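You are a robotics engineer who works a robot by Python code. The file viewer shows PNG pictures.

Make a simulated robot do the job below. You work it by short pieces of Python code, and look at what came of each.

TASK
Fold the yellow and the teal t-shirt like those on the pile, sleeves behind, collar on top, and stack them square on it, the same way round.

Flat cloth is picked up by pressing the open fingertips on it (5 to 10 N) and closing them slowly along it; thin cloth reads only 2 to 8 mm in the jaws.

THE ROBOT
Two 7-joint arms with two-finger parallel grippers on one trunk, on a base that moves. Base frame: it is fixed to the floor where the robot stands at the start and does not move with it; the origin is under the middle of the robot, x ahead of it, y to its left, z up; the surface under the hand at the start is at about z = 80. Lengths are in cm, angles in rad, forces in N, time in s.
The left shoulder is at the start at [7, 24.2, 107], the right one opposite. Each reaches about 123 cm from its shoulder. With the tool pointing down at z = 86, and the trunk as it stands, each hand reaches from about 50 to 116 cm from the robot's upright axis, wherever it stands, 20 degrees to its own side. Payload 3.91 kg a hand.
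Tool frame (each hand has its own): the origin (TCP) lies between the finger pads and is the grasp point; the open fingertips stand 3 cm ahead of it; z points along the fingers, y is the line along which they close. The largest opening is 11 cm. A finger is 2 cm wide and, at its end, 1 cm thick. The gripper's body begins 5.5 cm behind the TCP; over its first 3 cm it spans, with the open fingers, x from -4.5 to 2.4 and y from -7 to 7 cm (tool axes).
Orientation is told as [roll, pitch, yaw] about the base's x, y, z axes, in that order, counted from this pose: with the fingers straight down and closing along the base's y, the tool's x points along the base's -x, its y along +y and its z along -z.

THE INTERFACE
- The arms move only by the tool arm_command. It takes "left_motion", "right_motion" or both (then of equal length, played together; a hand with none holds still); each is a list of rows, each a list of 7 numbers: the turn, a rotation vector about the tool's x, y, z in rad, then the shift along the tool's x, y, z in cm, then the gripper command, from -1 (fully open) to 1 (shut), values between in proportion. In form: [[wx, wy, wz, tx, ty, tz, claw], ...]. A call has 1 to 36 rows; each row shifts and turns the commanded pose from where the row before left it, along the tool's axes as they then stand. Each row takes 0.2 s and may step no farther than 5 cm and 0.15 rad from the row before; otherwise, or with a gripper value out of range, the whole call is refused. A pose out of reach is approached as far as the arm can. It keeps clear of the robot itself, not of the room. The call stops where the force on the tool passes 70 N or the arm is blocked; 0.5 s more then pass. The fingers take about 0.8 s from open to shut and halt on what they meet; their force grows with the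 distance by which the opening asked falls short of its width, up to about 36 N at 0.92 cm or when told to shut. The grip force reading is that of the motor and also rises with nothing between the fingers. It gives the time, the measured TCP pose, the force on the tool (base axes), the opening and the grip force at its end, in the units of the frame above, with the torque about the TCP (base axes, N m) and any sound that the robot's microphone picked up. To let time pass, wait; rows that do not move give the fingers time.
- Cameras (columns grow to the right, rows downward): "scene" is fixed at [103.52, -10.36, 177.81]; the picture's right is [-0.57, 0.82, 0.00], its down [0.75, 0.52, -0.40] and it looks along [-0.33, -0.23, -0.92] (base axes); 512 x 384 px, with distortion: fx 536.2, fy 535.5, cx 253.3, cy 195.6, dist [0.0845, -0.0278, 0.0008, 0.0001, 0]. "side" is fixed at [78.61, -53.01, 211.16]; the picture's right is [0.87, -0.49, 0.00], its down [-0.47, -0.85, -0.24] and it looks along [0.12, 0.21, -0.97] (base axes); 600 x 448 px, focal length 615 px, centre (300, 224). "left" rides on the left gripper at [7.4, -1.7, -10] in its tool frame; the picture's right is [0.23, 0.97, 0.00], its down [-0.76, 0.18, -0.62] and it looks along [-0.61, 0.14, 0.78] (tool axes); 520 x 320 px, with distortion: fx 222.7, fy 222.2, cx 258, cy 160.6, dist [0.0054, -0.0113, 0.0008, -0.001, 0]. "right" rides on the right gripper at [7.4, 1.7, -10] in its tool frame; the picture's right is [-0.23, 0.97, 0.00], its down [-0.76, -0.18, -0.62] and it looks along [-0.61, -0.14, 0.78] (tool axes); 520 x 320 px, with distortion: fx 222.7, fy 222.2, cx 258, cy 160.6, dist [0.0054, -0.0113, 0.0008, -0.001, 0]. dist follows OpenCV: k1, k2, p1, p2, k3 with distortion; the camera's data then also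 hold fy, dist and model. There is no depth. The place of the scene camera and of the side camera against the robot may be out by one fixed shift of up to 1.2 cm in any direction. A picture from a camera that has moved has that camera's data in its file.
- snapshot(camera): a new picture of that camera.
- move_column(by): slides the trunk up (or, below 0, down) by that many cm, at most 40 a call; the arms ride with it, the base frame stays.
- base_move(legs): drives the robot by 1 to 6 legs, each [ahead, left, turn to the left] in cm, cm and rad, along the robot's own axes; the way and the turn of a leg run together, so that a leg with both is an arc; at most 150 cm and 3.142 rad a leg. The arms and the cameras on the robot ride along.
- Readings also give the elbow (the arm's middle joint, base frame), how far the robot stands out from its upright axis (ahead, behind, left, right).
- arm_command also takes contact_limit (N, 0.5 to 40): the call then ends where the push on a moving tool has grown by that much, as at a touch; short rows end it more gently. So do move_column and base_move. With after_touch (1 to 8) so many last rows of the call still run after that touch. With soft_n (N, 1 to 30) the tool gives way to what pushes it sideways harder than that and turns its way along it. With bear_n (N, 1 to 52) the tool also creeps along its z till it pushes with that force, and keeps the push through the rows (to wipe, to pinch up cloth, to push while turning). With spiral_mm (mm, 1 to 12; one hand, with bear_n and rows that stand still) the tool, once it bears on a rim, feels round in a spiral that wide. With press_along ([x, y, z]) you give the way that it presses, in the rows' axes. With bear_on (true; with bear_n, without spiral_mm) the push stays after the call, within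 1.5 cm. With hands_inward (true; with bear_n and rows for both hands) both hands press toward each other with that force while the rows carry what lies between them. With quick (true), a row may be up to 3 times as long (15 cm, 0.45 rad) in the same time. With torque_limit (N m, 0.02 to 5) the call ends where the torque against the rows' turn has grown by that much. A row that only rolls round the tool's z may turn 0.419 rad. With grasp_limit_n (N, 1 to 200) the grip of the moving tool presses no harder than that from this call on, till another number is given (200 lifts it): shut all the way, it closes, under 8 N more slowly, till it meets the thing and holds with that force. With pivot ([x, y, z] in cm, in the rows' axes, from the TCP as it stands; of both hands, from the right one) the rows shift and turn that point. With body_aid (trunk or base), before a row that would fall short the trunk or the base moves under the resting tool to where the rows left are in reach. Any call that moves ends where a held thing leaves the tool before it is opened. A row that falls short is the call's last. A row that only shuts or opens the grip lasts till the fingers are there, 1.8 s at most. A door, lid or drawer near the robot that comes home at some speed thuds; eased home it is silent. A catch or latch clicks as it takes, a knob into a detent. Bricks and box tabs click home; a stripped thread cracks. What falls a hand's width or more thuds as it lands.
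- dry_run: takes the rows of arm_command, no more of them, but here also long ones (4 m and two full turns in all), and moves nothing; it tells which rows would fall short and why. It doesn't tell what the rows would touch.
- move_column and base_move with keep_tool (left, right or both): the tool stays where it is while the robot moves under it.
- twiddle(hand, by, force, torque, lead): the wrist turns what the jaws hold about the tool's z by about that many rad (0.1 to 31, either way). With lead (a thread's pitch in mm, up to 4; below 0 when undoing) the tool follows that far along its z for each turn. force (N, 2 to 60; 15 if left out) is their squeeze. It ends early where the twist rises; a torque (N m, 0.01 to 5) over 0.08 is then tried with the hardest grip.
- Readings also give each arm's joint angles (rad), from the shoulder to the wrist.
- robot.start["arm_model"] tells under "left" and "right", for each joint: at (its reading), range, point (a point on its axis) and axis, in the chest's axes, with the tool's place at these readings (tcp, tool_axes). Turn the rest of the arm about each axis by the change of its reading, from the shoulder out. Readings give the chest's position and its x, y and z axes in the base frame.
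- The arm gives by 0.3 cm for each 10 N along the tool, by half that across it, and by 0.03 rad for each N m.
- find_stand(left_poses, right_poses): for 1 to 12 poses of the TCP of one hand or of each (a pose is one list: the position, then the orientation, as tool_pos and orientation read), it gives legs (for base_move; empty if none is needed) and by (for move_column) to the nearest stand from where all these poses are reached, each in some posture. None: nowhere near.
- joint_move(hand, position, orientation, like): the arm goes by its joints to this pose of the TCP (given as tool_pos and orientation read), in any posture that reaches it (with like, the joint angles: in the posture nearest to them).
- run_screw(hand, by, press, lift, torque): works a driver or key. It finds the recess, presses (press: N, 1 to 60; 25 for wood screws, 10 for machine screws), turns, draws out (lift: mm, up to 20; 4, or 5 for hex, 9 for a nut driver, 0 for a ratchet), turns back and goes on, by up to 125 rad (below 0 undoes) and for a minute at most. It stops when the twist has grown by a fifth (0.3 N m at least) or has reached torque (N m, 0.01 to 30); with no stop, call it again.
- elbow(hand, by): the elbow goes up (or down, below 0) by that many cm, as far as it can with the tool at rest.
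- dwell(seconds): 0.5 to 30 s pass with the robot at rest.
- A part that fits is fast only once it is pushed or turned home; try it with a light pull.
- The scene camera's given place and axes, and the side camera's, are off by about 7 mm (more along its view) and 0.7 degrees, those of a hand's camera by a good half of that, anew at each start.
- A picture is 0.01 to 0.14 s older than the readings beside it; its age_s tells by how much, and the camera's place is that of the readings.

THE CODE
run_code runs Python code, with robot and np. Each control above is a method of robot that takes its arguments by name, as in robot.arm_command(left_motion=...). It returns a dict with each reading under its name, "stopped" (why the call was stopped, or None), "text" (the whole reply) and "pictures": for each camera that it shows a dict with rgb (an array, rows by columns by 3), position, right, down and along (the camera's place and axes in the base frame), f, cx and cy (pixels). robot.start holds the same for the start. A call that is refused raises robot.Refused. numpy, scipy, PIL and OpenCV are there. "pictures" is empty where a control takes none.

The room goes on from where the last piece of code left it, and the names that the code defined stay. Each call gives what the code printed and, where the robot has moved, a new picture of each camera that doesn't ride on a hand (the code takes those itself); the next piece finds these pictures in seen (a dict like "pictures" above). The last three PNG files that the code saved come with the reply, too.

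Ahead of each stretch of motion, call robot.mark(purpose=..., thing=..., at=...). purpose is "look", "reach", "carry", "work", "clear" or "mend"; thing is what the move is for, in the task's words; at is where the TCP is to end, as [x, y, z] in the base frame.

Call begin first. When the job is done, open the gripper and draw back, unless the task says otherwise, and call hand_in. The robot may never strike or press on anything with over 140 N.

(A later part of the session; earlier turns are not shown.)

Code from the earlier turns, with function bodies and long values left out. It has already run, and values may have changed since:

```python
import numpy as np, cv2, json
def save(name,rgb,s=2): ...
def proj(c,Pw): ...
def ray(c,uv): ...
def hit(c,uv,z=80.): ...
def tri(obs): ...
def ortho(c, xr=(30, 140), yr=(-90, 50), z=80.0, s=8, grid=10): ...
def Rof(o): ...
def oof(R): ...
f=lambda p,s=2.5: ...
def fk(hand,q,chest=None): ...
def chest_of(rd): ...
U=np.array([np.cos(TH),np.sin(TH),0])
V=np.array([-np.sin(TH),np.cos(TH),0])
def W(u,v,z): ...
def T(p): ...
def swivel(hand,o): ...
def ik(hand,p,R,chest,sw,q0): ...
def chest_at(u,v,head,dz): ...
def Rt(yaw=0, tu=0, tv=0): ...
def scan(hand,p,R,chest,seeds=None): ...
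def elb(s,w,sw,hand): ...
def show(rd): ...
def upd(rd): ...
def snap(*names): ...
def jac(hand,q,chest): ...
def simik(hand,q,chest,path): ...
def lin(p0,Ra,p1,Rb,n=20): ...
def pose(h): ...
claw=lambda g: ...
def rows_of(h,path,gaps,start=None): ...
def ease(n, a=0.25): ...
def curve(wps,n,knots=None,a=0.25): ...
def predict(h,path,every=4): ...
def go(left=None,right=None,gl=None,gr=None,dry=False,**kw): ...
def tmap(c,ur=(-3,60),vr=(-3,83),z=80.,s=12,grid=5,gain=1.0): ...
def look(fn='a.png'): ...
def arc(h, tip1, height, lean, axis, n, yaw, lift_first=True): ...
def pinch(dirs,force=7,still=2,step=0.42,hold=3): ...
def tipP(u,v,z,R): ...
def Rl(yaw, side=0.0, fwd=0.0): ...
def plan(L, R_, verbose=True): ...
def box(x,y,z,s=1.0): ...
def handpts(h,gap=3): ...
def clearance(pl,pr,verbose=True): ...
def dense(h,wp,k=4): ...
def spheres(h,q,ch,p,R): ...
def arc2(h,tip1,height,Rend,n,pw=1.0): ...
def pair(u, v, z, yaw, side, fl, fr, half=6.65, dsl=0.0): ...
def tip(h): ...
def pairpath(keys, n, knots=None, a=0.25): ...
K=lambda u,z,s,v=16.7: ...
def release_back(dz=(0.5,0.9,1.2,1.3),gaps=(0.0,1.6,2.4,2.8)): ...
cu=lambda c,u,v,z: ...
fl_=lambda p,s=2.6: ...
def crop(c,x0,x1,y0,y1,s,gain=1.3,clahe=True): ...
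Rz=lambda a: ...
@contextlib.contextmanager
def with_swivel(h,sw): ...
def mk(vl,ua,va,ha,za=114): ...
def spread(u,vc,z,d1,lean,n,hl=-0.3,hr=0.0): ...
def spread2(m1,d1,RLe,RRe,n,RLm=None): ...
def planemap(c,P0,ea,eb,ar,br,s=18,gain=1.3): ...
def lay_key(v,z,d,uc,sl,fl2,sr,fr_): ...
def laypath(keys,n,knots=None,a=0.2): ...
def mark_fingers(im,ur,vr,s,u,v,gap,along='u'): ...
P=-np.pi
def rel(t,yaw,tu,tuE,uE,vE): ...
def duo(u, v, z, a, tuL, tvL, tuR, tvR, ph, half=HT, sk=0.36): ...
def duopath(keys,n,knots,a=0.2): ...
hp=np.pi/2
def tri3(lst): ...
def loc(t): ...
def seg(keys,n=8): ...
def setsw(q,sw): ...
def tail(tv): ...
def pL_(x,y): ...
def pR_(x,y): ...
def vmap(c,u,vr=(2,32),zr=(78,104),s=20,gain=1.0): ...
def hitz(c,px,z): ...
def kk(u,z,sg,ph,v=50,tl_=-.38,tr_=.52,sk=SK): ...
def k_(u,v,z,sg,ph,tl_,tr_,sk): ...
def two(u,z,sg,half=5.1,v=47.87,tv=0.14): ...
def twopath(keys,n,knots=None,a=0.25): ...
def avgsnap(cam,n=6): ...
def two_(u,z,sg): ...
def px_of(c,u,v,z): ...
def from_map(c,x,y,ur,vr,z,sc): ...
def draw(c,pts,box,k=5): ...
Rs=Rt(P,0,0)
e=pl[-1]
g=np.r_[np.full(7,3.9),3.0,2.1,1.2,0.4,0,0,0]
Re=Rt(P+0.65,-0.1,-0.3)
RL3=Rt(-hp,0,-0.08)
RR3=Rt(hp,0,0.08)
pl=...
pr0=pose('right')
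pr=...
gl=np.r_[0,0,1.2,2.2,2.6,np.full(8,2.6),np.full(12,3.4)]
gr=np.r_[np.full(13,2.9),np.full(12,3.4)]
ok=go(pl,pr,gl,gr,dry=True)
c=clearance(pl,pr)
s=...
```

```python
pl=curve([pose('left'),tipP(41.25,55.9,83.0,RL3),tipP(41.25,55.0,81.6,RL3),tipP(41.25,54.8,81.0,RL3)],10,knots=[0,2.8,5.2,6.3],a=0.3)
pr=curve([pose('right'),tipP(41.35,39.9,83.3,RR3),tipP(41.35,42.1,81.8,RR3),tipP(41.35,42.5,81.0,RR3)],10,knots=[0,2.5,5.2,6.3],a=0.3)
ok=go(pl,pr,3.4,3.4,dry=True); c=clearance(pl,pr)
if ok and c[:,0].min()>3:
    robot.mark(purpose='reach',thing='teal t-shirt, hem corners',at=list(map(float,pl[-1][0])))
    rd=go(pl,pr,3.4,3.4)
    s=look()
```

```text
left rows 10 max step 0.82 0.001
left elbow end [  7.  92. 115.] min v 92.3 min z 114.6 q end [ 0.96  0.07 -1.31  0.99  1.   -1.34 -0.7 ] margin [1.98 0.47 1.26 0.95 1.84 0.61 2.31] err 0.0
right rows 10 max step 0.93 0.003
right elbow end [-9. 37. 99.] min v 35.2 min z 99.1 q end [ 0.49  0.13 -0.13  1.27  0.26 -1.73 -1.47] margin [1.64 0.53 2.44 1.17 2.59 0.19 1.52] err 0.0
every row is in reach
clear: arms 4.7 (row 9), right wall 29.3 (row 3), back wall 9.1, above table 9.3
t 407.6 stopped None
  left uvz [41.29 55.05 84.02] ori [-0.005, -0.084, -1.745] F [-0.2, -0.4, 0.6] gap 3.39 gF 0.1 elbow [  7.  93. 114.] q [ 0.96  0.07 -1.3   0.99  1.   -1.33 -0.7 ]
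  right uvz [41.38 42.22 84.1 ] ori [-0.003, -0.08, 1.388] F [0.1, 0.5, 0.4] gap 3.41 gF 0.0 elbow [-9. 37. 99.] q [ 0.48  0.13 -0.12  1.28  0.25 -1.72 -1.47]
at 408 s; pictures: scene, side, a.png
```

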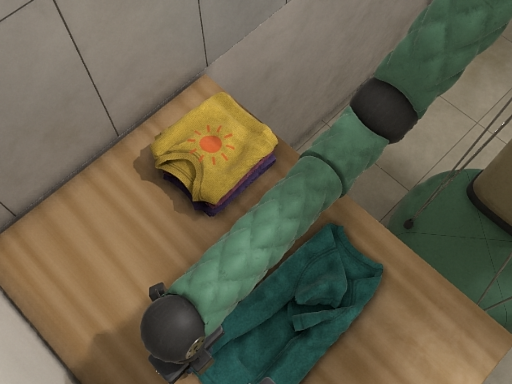

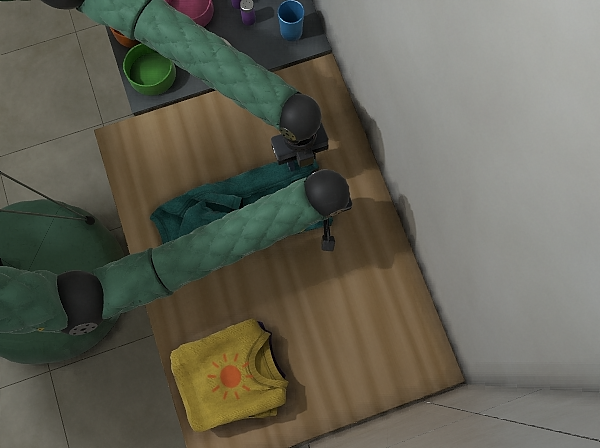

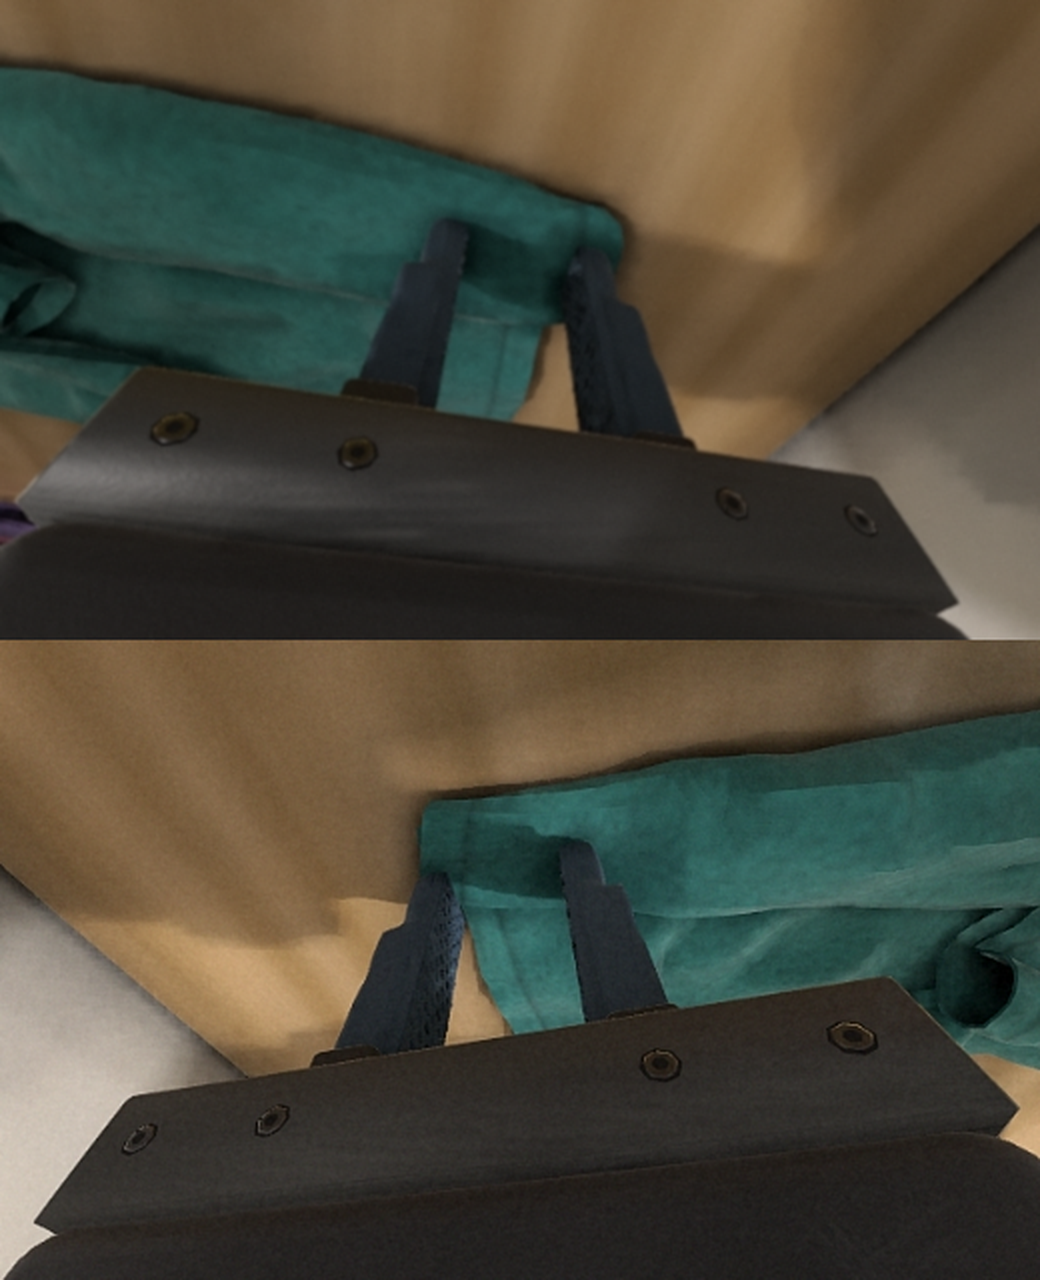

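```python
print('right corner',hitz(s['right'],(213,81),80.7).round(1),'right edge',hitz(s['right'],(290,73),80.7).round(1),hitz(s['right'],(400,55),80.7).round(1),'flap edge',hitz(s['right'],(255,133),80.7).round(1))
print('left corner',hitz(s['left'],(305,103),80.7).round(1),'left edge',hitz(s['left'],(230,78),80.7).round(1),hitz(s['left'],(100,46),80.7).round(1),'flap edge',hitz(s['left'],(260,161),80.7).round(1))
```

```text
right corner [43.2 38.9 80.7] right edge [38.8 39.5 80.7] [32.7 39.9 80.7] flap edge [41.7 43.1 80.7]
left corner [43.8 57.1 80.7] left edge [39.  57.5 80.7] [32.  57.6 80.7] flap edge [42.3 51.5 80.7]
at 408 s; pictures: none, as the robot has not moved
```

```python
pr=curve([pose('right'),tipP(41.35,43.8,80.85,Rt(hp,0,0.1))],4,a=0.4)
c=clearance(None,pr)
robot.mark(purpose='work',thing='teal t-shirt, pinch hem',at=list(map(float,pr[-1][0]-1.4*U)))
rd=go(None,pr,None,3.4)
s0=snap('right')
rd=pinch({'left':-1.4*U,'right':-1.4*U})
s=look(); print(tip('left'),tip('right'))
print('right edge',hitz(s['right'],(290,73),80.7).round(1))
```

```text
clear: arms 3.6 (row 3), right wall 32.0 (row 0), back wall 9.1, above table 9.1
t 408.7 stopped None
  left uvz [41.29 55.06 84.01] ori [-0.005, -0.084, -1.745] F [0.0, -0.3, 0.6] gap 3.39 gF 0.0 elbow [  7.  93. 114.] q [ 0.96  0.07 -1.3   0.99  1.   -1.33 -0.7 ]
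  right uvz [41.34 43.54 83.76] ori [0.005, -0.101, 1.386] F [0.0, -0.2, 0.9] gap 3.41 gF 0.1 elbow [-9. 38. 99.] q [ 0.48  0.11 -0.12  1.26  0.26 -1.72 -1.47]
t 416.4 stopped None
  left uvz [39.86 54.85 83.47] ori [0.004, -0.08, -1.749] F [1.7, -0.3, 6.8] gap 0.22 gF 35.7 elbow [  6.  93. 114.] q [ 0.94  0.08 -1.31  1.02  0.97 -1.33 -0.67]
  right uvz [39.97 43.56 83.59] ori [-0.003, -0.105, 1.389] F [1.8, 0.5, 7.2] gap 0.66 gF 13.8 elbow [-11.  38.  98.] q [ 0.45  0.12 -0.12  1.3   0.26 -1.72 -1.46]
[39.87617037 54.61329019 80.4796188 ] [39.97692381 43.87349675 80.60653574]
right edge [37.4 40.6 80.7]
at 417 s; pictures: scene, side, a.png
```

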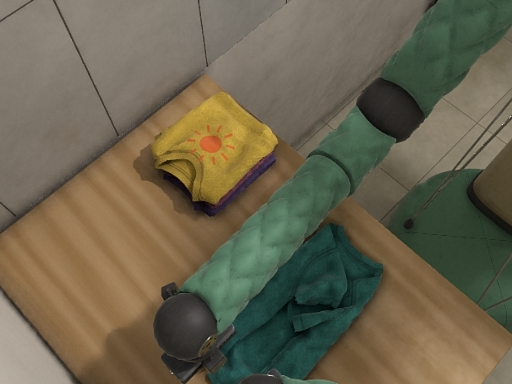

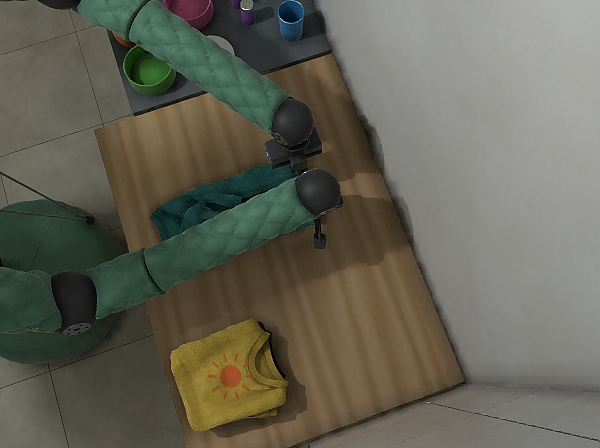

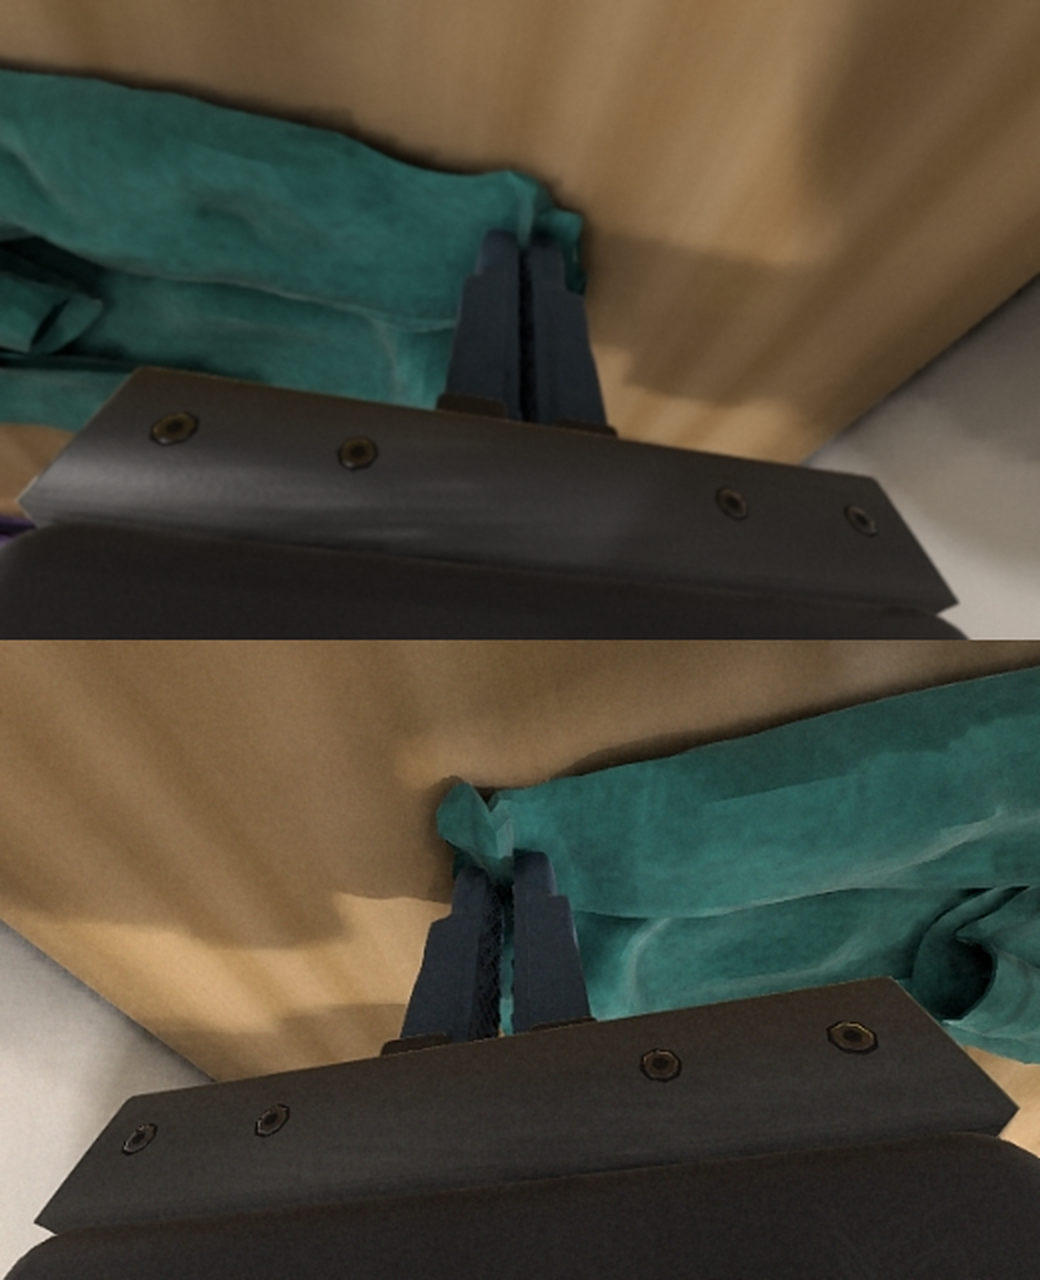

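```python
pl=arc2('left',(12.0,54.3,83.0),9.5,Rt(-hp,0.5,-0.12),22)
pr=arc2('right',(12.1,43.55,83.0),9.5,Rt(hp,0.58,0.12),22,pw=0.7)
ok=go(pl,pr,0,0,dry=True); c=clearance(pl,pr)
if ok and c[:,0].min()>2.9:
    robot.mark(purpose='work',thing='teal t-shirt, fold hem up to the shoulders',at=list(map(float,pl[-1][0])))
    rd=go(pl,pr,0,0)
    s=look(); sd=avgsnap('side',3); sc_=avgsnap('scene',3)
    save('c.png',np.hstack([tmap(sd,ur=(2,32),vr=(36,62),z=81.5,s=24,grid=2,gain=1.8),tmap(sc_,ur=(2,32),vr=(36,62),z=81.5,s=24,grid=2,gain=1.4)]),1)
    print(tip('left'),tip('right'))
```

```text
left rows 22 max step 2.17 0.026
left elbow end [ -3. 107. 106.] min v 93.0 min z 106.5 q end [ 0.74  0.34 -1.56  1.89  0.24 -1.44  0.02] margin [1.89 0.49 1.   0.61 1.88 0.52 2.33] err 0.0
right rows 22 max step 2.17 0.04
right elbow end [-49.  35.  93.] min v 34.6 min z 91.4 q end [-0.29  0.16 -0.05  2.14  0.18 -1.24 -1.44] margin [0.86 0.52 2.45 0.35 2.6  0.29 1.54] err 0.0
every row is in reach
clear: arms 3.3 (row 0), right wall 29.8 (row 15), back wall 10.8, above table 4.9
t 421.9 stopped None
  left uvz [10.54 54.72 85.47] ori [0.496, -0.119, -1.778] F [-1.8, -1.1, -1.2] gap 0.22 gF 36.6 elbow [ -3. 107. 106.] q [ 0.72  0.34 -1.55  1.88  0.23 -1.42  0.  ]
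  right uvz [10.39 43.21 85.34] ori [-0.576, -0.106, 1.428] F [-0.1, 0.3, 0.1] gap 0.62 gF 12.4 elbow [-49.  35.  93.] q [-0.29  0.16 -0.05  2.12  0.18 -1.23 -1.44]
[11.96222664 54.36974884 82.85018001] [12.01526999 43.53540156 82.8381772 ]
at 422 s; pictures: scene, side, a.png, c.png
```

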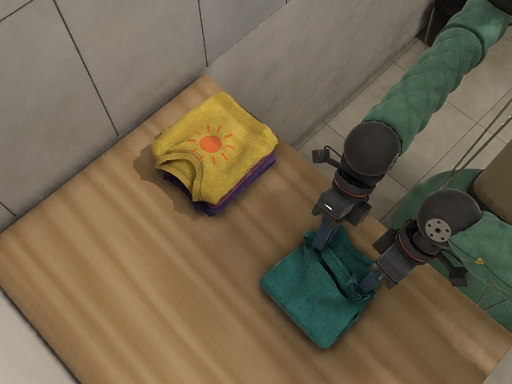

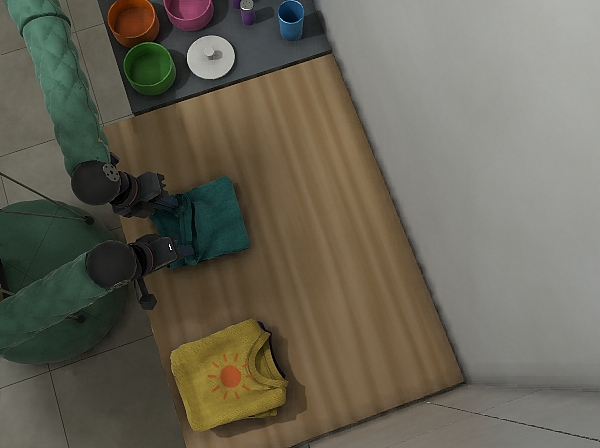

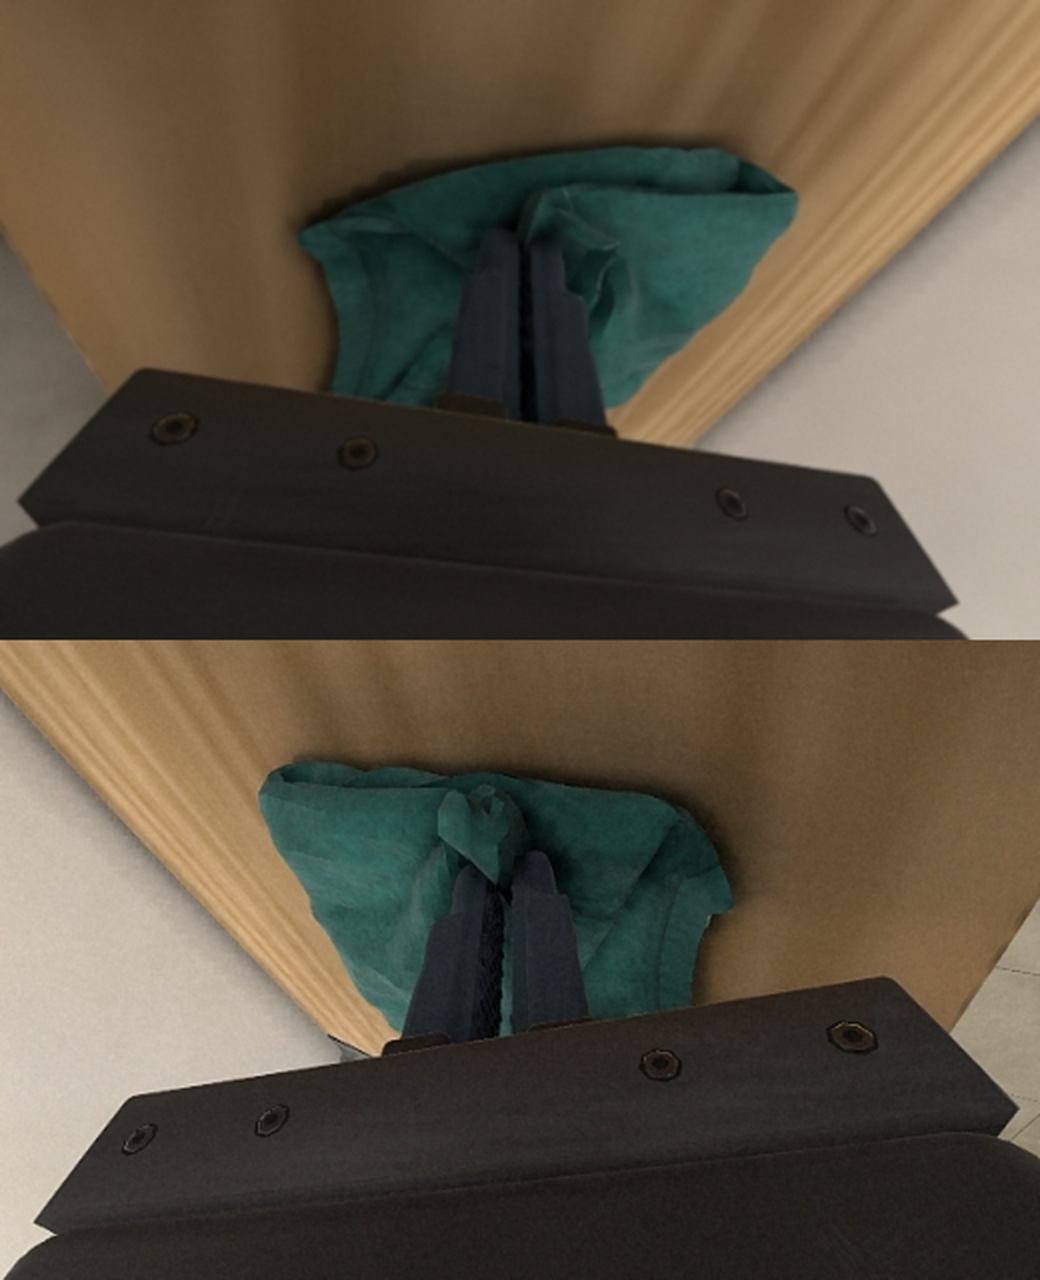

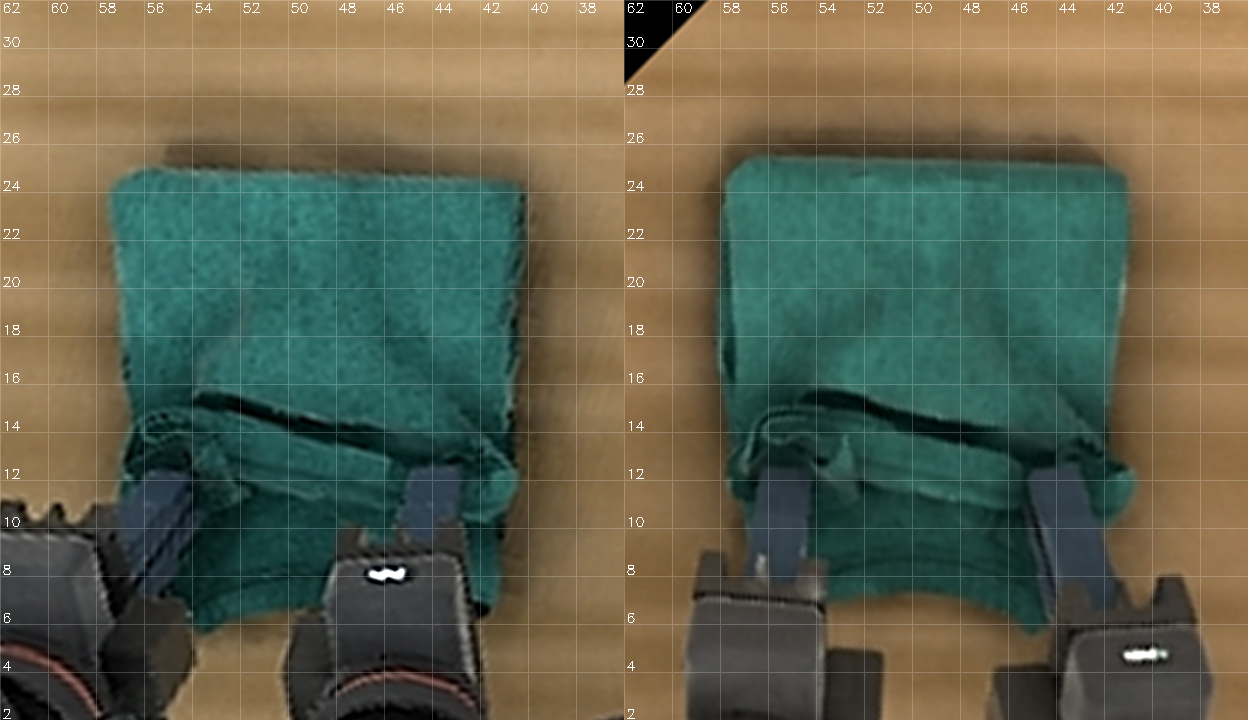

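```python
def hs(u,z,sg,vl=54.1,vr=43.5): return tipP(u,vl,z,Rt(-hp,sg,-0.13)),tipP(u,vr,z,Rt(hp,sg+0.03,0.13))
ws=[hs(12.0,83.0,0.49,54.35),hs(12.2,83.3,0.44,54.3),hs(12.5,83.5,0.35,54.2),hs(12.7,83.4,0.24),hs(12.6,83.0,0.13)]
w2=[ws[-1],hs(11.2,82.5,0.06),hs(8,82.1,0.05),hs(4.8,81.9,0.06),hs(4.0,84,0.12),hs(6.5,86,0.18)]
pl,pr=[[w[i] for w in ws]+curve([w[i] for w in w2],16,knots=[0,2,5,8.2,10.8,14],a=0.2) for i in (0,1)]
gl=np.r_[1.3,2.6,3.9,4.8,5,np.full(16,5.0)]; gr=np.r_[1.3,2.3,3.2,3.8,4,np.full(11,4.0),np.full(5,5.0)]
ok=go(pl,pr,gl,gr,dry=True); c=clearance(pl,pr)
if ok and c[:,0].min()>2.9:
    robot.mark(purpose='work',thing='teal t-shirt, smooth the hem',at=list(map(float,pl[-1][0])))
    rd=go(pl,pr,gl,gr)
    s=look(); sd=avgsnap('side',3); sc_=avgsnap('scene',3)
    ur=(2,28); vr=(36,62)
    save('c.png',np.vstack([np.hstack([tmap(s[h],ur=ur,vr=vr,z=81.8,s=22,grid=2,gain=1.4) for h in('left','right')]),np.hstack([tmap(sd,ur=ur,vr=vr,z=81.5,s=22,grid=2,gain=1.8),tmap(sc_,ur=ur,vr=vr,z=81.5,s=22,grid=2,gain=1.4)])]),1)
```

```text
left rows 21 max step 1.15 0.11
left elbow end [ -3. 107. 107.] min v 105.6 min z 105.4 q end [ 0.73  0.34 -1.48  1.94  0.6  -1.51 -0.05] margin [1.85 0.72 1.02 0.57 2.12 0.49 2.83] err 0.0
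right rows 21 max step 1.15 0.11
right elbow end [-46.  34.  92.] min v 33.6 min z 91.5 q end [-0.22  0.18 -0.05  2.2   0.28 -1.74 -1.38] margin [0.89 0.57 2.5  0.31 2.57 0.2  1.57] err 0.0
every row is in reach
clear: arms 3.6 (row 0), right wall 28.7 (row 16), back wall 39.0, above table 5.3
t 427.6 stopped None
  left uvz [ 5.98 54.45 88.98] ori [0.176, -0.127, -1.759] F [-0.7, -0.6, -0.4] gap 5.1 gF 0.1 elbow [ -3. 107. 106.] q [ 0.74  0.34 -1.48  1.94  0.59 -1.52 -0.04]
  right uvz [ 5.86 43.11 88.88] ori [-0.213, -0.138, 1.405] F [-0.2, 0.1, -0.1] gap 5.04 gF 0.0 elbow [-46.  34.  92.] q [-0.22  0.19 -0.04  2.2   0.29 -1.72 -1.38]
at 428 s; pictures: scene, side, a.png, c.png
```

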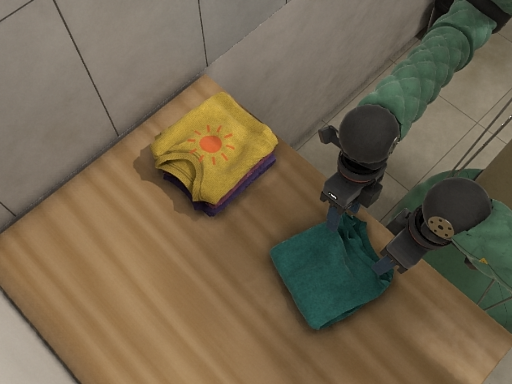

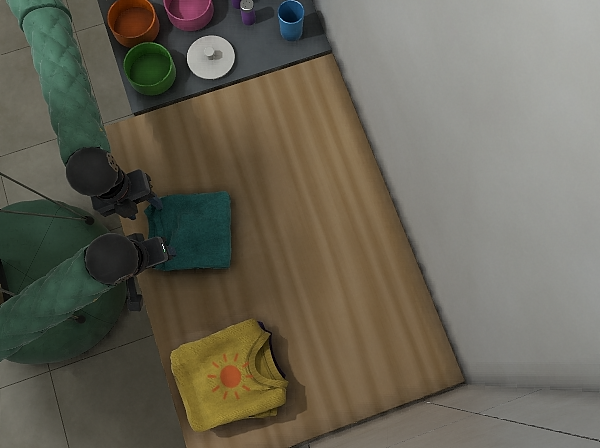

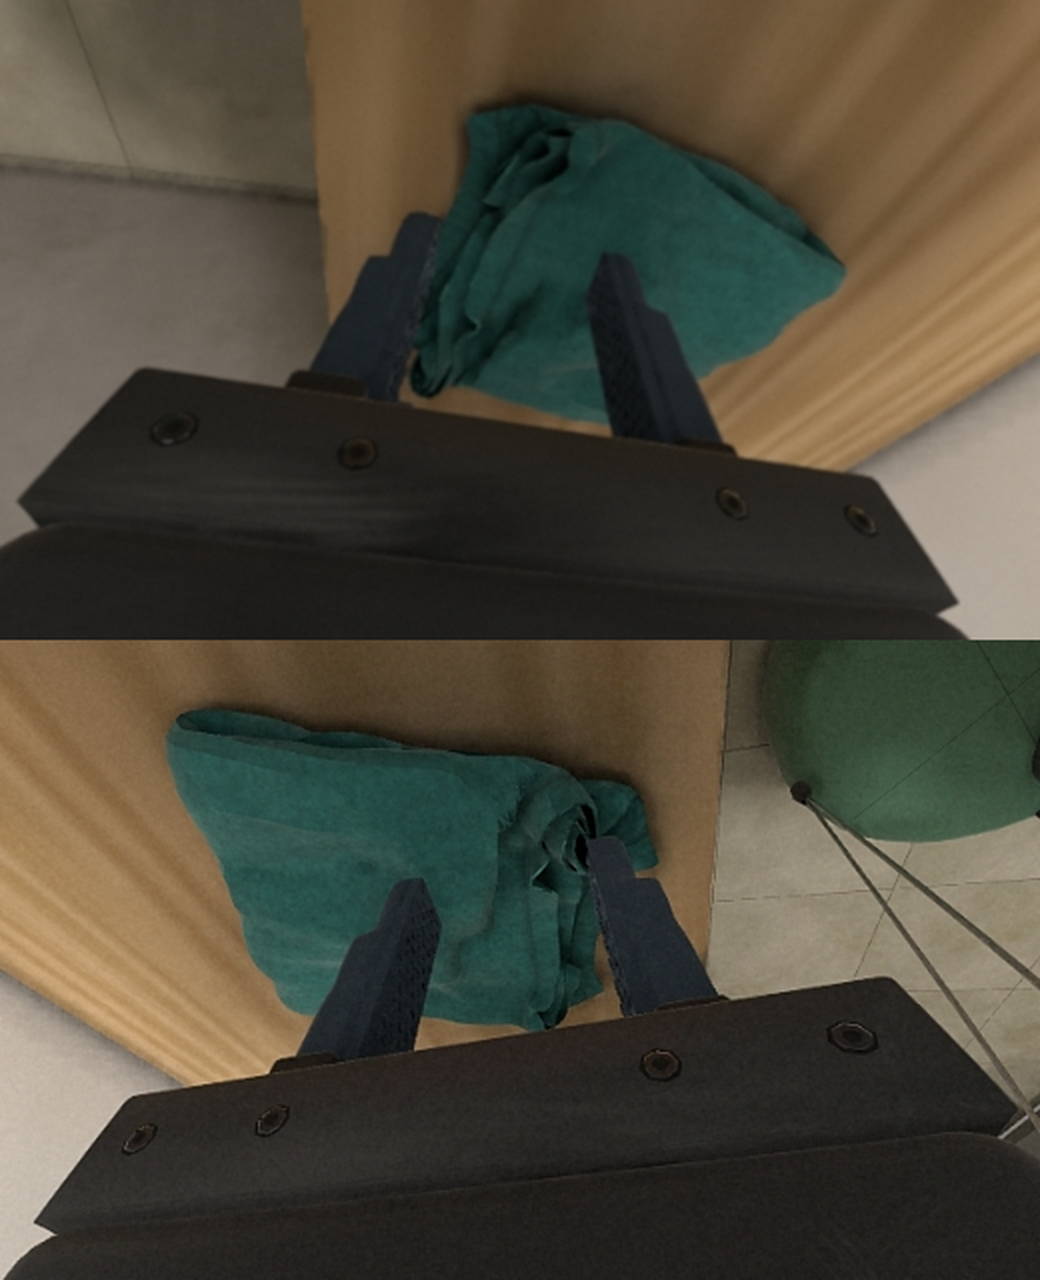

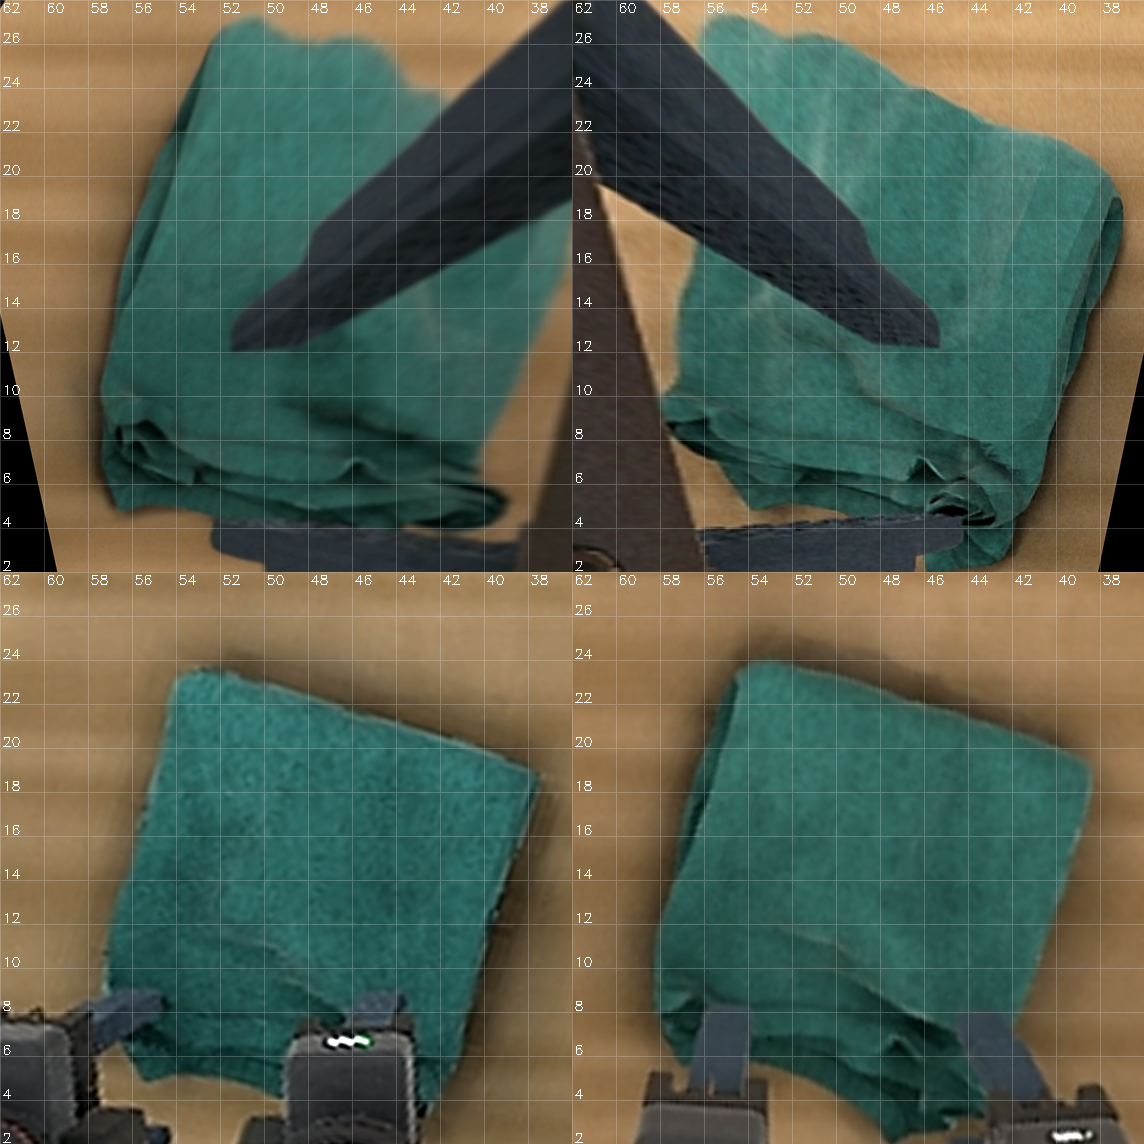

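```python
Lc,Rc=s['left'],s['right']
print('L tip',tri3([(Lc,(235,57)),(Rc,(301,178))]))
print('R tip',hitz(Rc,(329,113),80.3).round(1),hitz(Rc,(329,113),81).round(1),'R shoulder',hitz(Rc,(317,73),80.6).round(1))
print('hem kink',tri3([(Lc,(238,161)),(Rc,(267,122))]))
print('hem L corner',tri3([(Lc,(287,66)),(Rc,(274,193))]))
print('hem R corner',tri3([(Lc,(216,197)),(Rc,(293,83))]))
print('fold L',tri3([(Lc,(422,136)),(sd,px_of(sd,23.3,54,81.5))]),'fold R',tri3([(Rc,(84,48)),(sd,px_of(sd,18.8,37.5,81.5))]))
save('a.png',np.clip(np.vstack([np.asarray(Lc['rgb'])[40:210,180:400],np.asarray(Rc['rgb'])[40:210,160:380]]).astype(float)*1.7,0,255),4.5)
```

```text
L tip (array([ 5.11312984, 56.11229257, 80.47796219]), [0.05, 0.05])
R tip [ 1.8 47.  80.3] [ 1.8 46.5 81. ] R shoulder [ 2.6 43.  80.6]
hem kink (array([ 6.99107806, 46.19236326, 81.89900033]), [0.04, 0.04])
hem L corner (array([ 8.50412194, 56.88076438, 82.19892029]), [0.08, 0.08])
hem R corner (array([ 4.60658816, 42.00259159, 83.53090588]), [0.51, 0.51])
fold L (array([23.40371289, 53.33184404, 83.82037072]), [0.1, 0.1]) fold R (array([18.86586103, 37.34017946, 82.66002478]), [0.07, 0.07])
at 428 s; pictures: a.png
```

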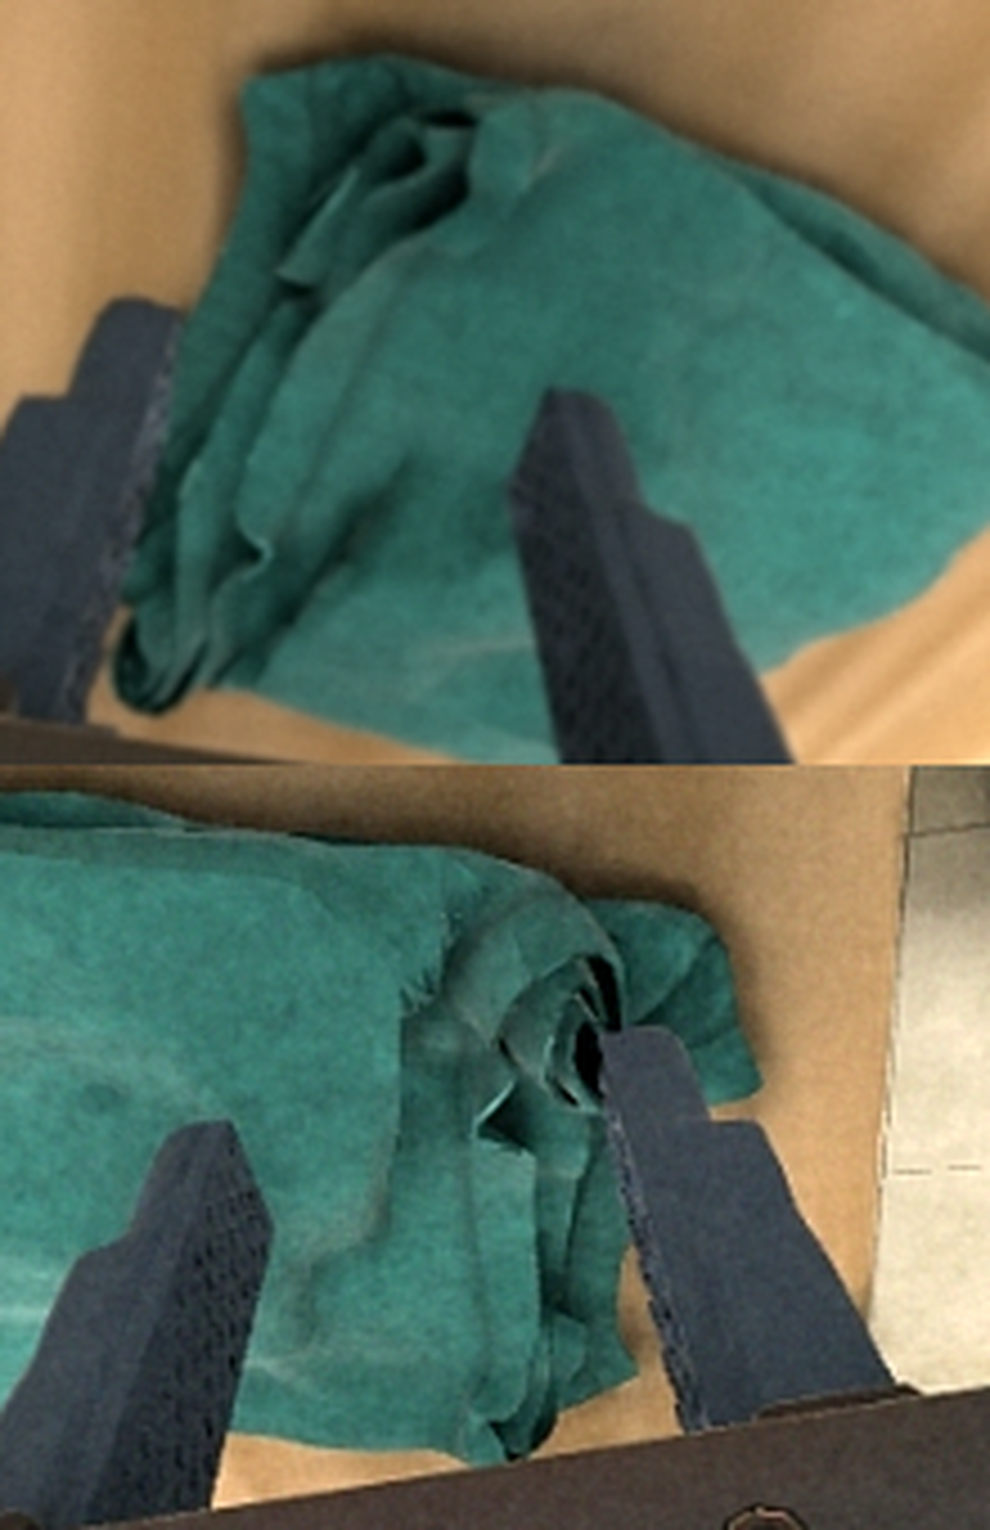

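```python
th=-0.29; av=np.array([np.cos(th),np.sin(th)]); bv=np.array([-np.sin(th),np.cos(th)]); C0=np.array([3.45,51.55])
def shp(h,s_,t_,z,sg,tau,th=th):
    a=np.array([np.cos(th),np.sin(th)]); b=np.array([-np.sin(th),np.cos(th)]); q=C0+s_*av+t_*bv; l=sg*a+tau*b
    return tipP(q[0],q[1],z,Rt((-hp if h=='left' else hp)+th,*l))
pl=curve([pose('left'),shp('left',3.55,5.0,84.3,0.14,-0.19),shp('left',3.55,5.0,81.3,0.13,-0.19)],12,knots=[0,4.5,7.5],a=0.3)
pr=curve([pose('right'),shp('right',3.6,-6.6,84.6,0.14,-0.06),shp('right',3.6,-6.6,81.3,0.13,-0.07)],12,knots=[0,4.5,7.5],a=0.3)
ok=go(pl,pr,5.5,5.4,dry=True); c=clearance(pl,pr)
if ok and c[:,0].min()>2.8:
    robot.mark(purpose='reach',thing='teal t-shirt, shoulders',at=list(map(float,pl[-1][0])))
    rd=go(pl,pr,5.5,5.4)
    s=snap('left','right'); save('a.png',np.clip(np.vstack([s['left']['rgb'],s['right']['rgb']]).astype(float)*1.5,0,255),2)
```

```text
left rows 12 max step 0.8 0.055
left elbow end [ -2. 109. 108.] min v 106.7 min z 106.9 q end [ 0.76  0.39 -1.52  1.85  0.75 -1.3  -0.4 ] margin [1.89 0.74 1.05 0.57 2.11 0.5  2.6 ] err 0.0
right rows 12 max step 0.92 0.066
right elbow end [-46.  38.  91.] min v 33.7 min z 91.4 q end [-0.22  0.11 -0.13  2.11 -0.04 -1.8  -1.13] margin [0.93 0.51 2.43 0.31 2.59 0.15 1.63] err 0.0
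every row is in reach
clear: arms 3.6 (row 11), right wall 28.9 (row 0), back wall 42.4, above table 5.2
t 431.2 stopped None
  left uvz [ 8.09 56.05 84.21] ori [0.14, -0.188, -2.06] F [-0.5, -0.5, -0.5] gap 5.5 gF 0.1 elbow [ -2. 109. 108.] q [ 0.76  0.39 -1.52  1.85  0.72 -1.3  -0.4 ]
  right uvz [ 4.7  44.37 84.27] ori [-0.138, 0.073, 1.094] F [-0.1, 0.8, 0.4] gap 5.43 gF 0.0 elbow [-46.  38.  92.] q [-0.22  0.12 -0.13  2.12 -0.04 -1.78 -1.13]
at 431 s; pictures: scene, side, a.png
```

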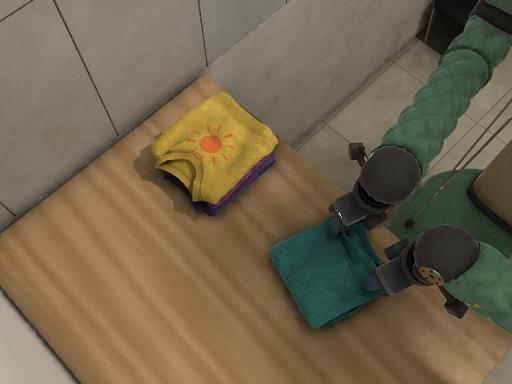

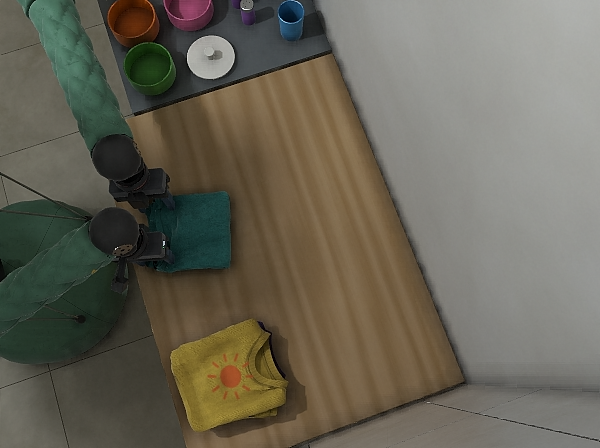

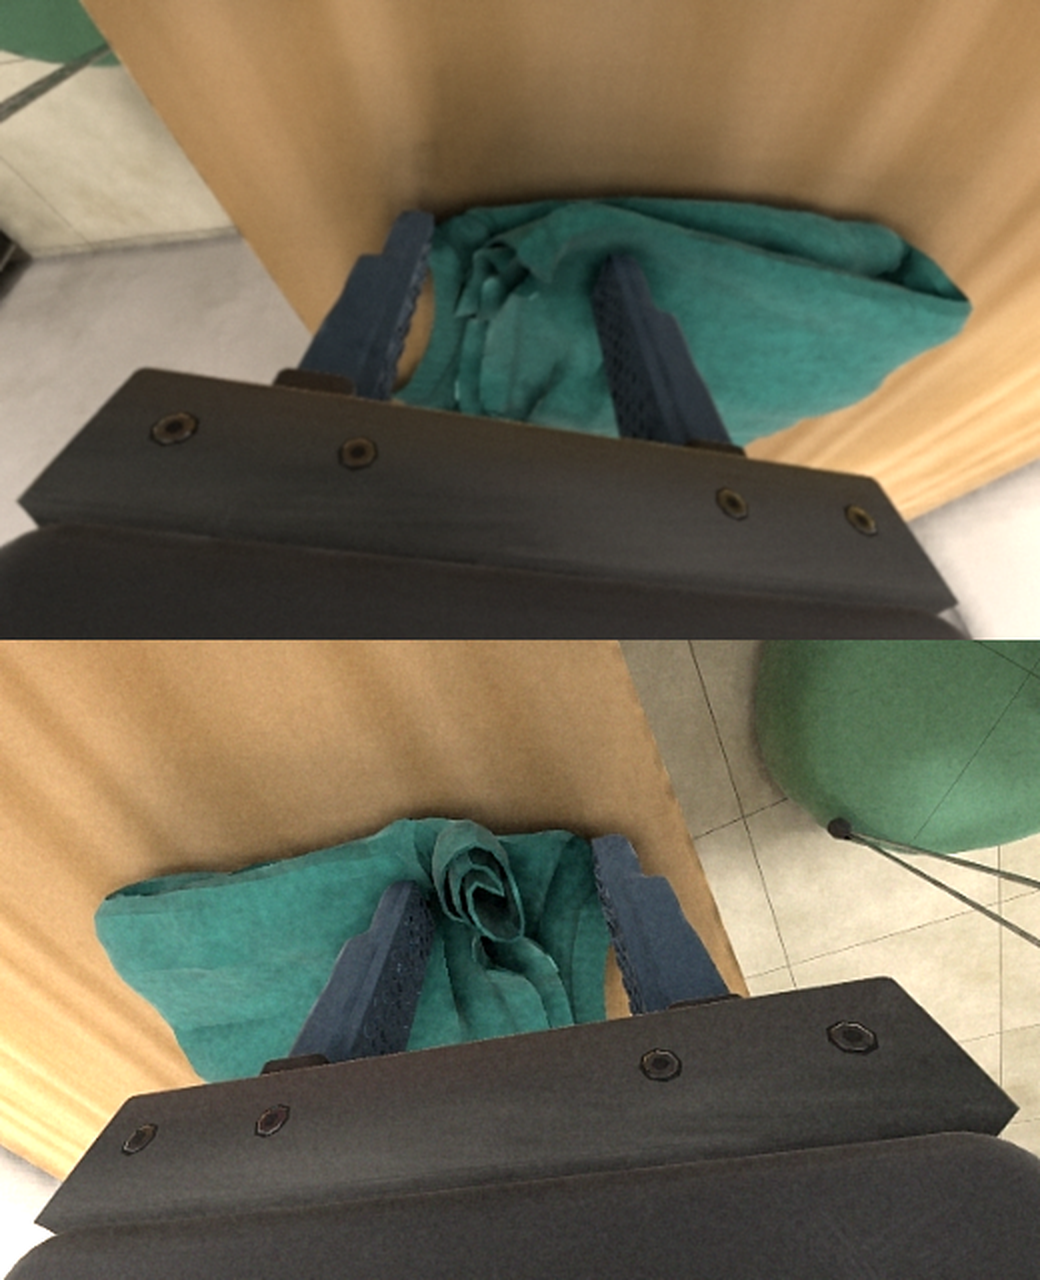

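```python
a3=av[0]*U+av[1]*V
robot.mark(purpose='reach',thing='teal t-shirt, pinch the shoulders',at=list(map(float,pose('left')[0]+2.4*a3)))
rd=pinch({'left':2.35*a3,'right':2.25*a3})
s=snap('left','right'); save('a.png',np.clip(np.vstack([s['left']['rgb'],s['right']['rgb']]).astype(float)*1.5,0,255),2)
print(tip('left'),tip('right'))
```

```text
t 440.0 stopped None
  left uvz [10.4  55.1  83.79] ori [0.14, -0.197, -2.061] F [-1.0, -2.1, 7.3] gap 0.73 gF 31.1 elbow [ -2. 108. 108.] q [ 0.77  0.37 -1.5   1.79  0.75 -1.27 -0.44]
  right uvz [ 6.87 43.73 83.94] ori [-0.138, 0.075, 1.093] F [-0.6, 1.3, 6.6] gap 0.75 gF 12.3 elbow [-44.  37.  92.] q [-0.18  0.12 -0.13  2.08 -0.03 -1.78 -1.13]
[10.62422284 54.42123564 80.87680977] [ 7.20182727 43.39292896 80.97687406]
at 440 s; pictures: scene, side, a.png
```

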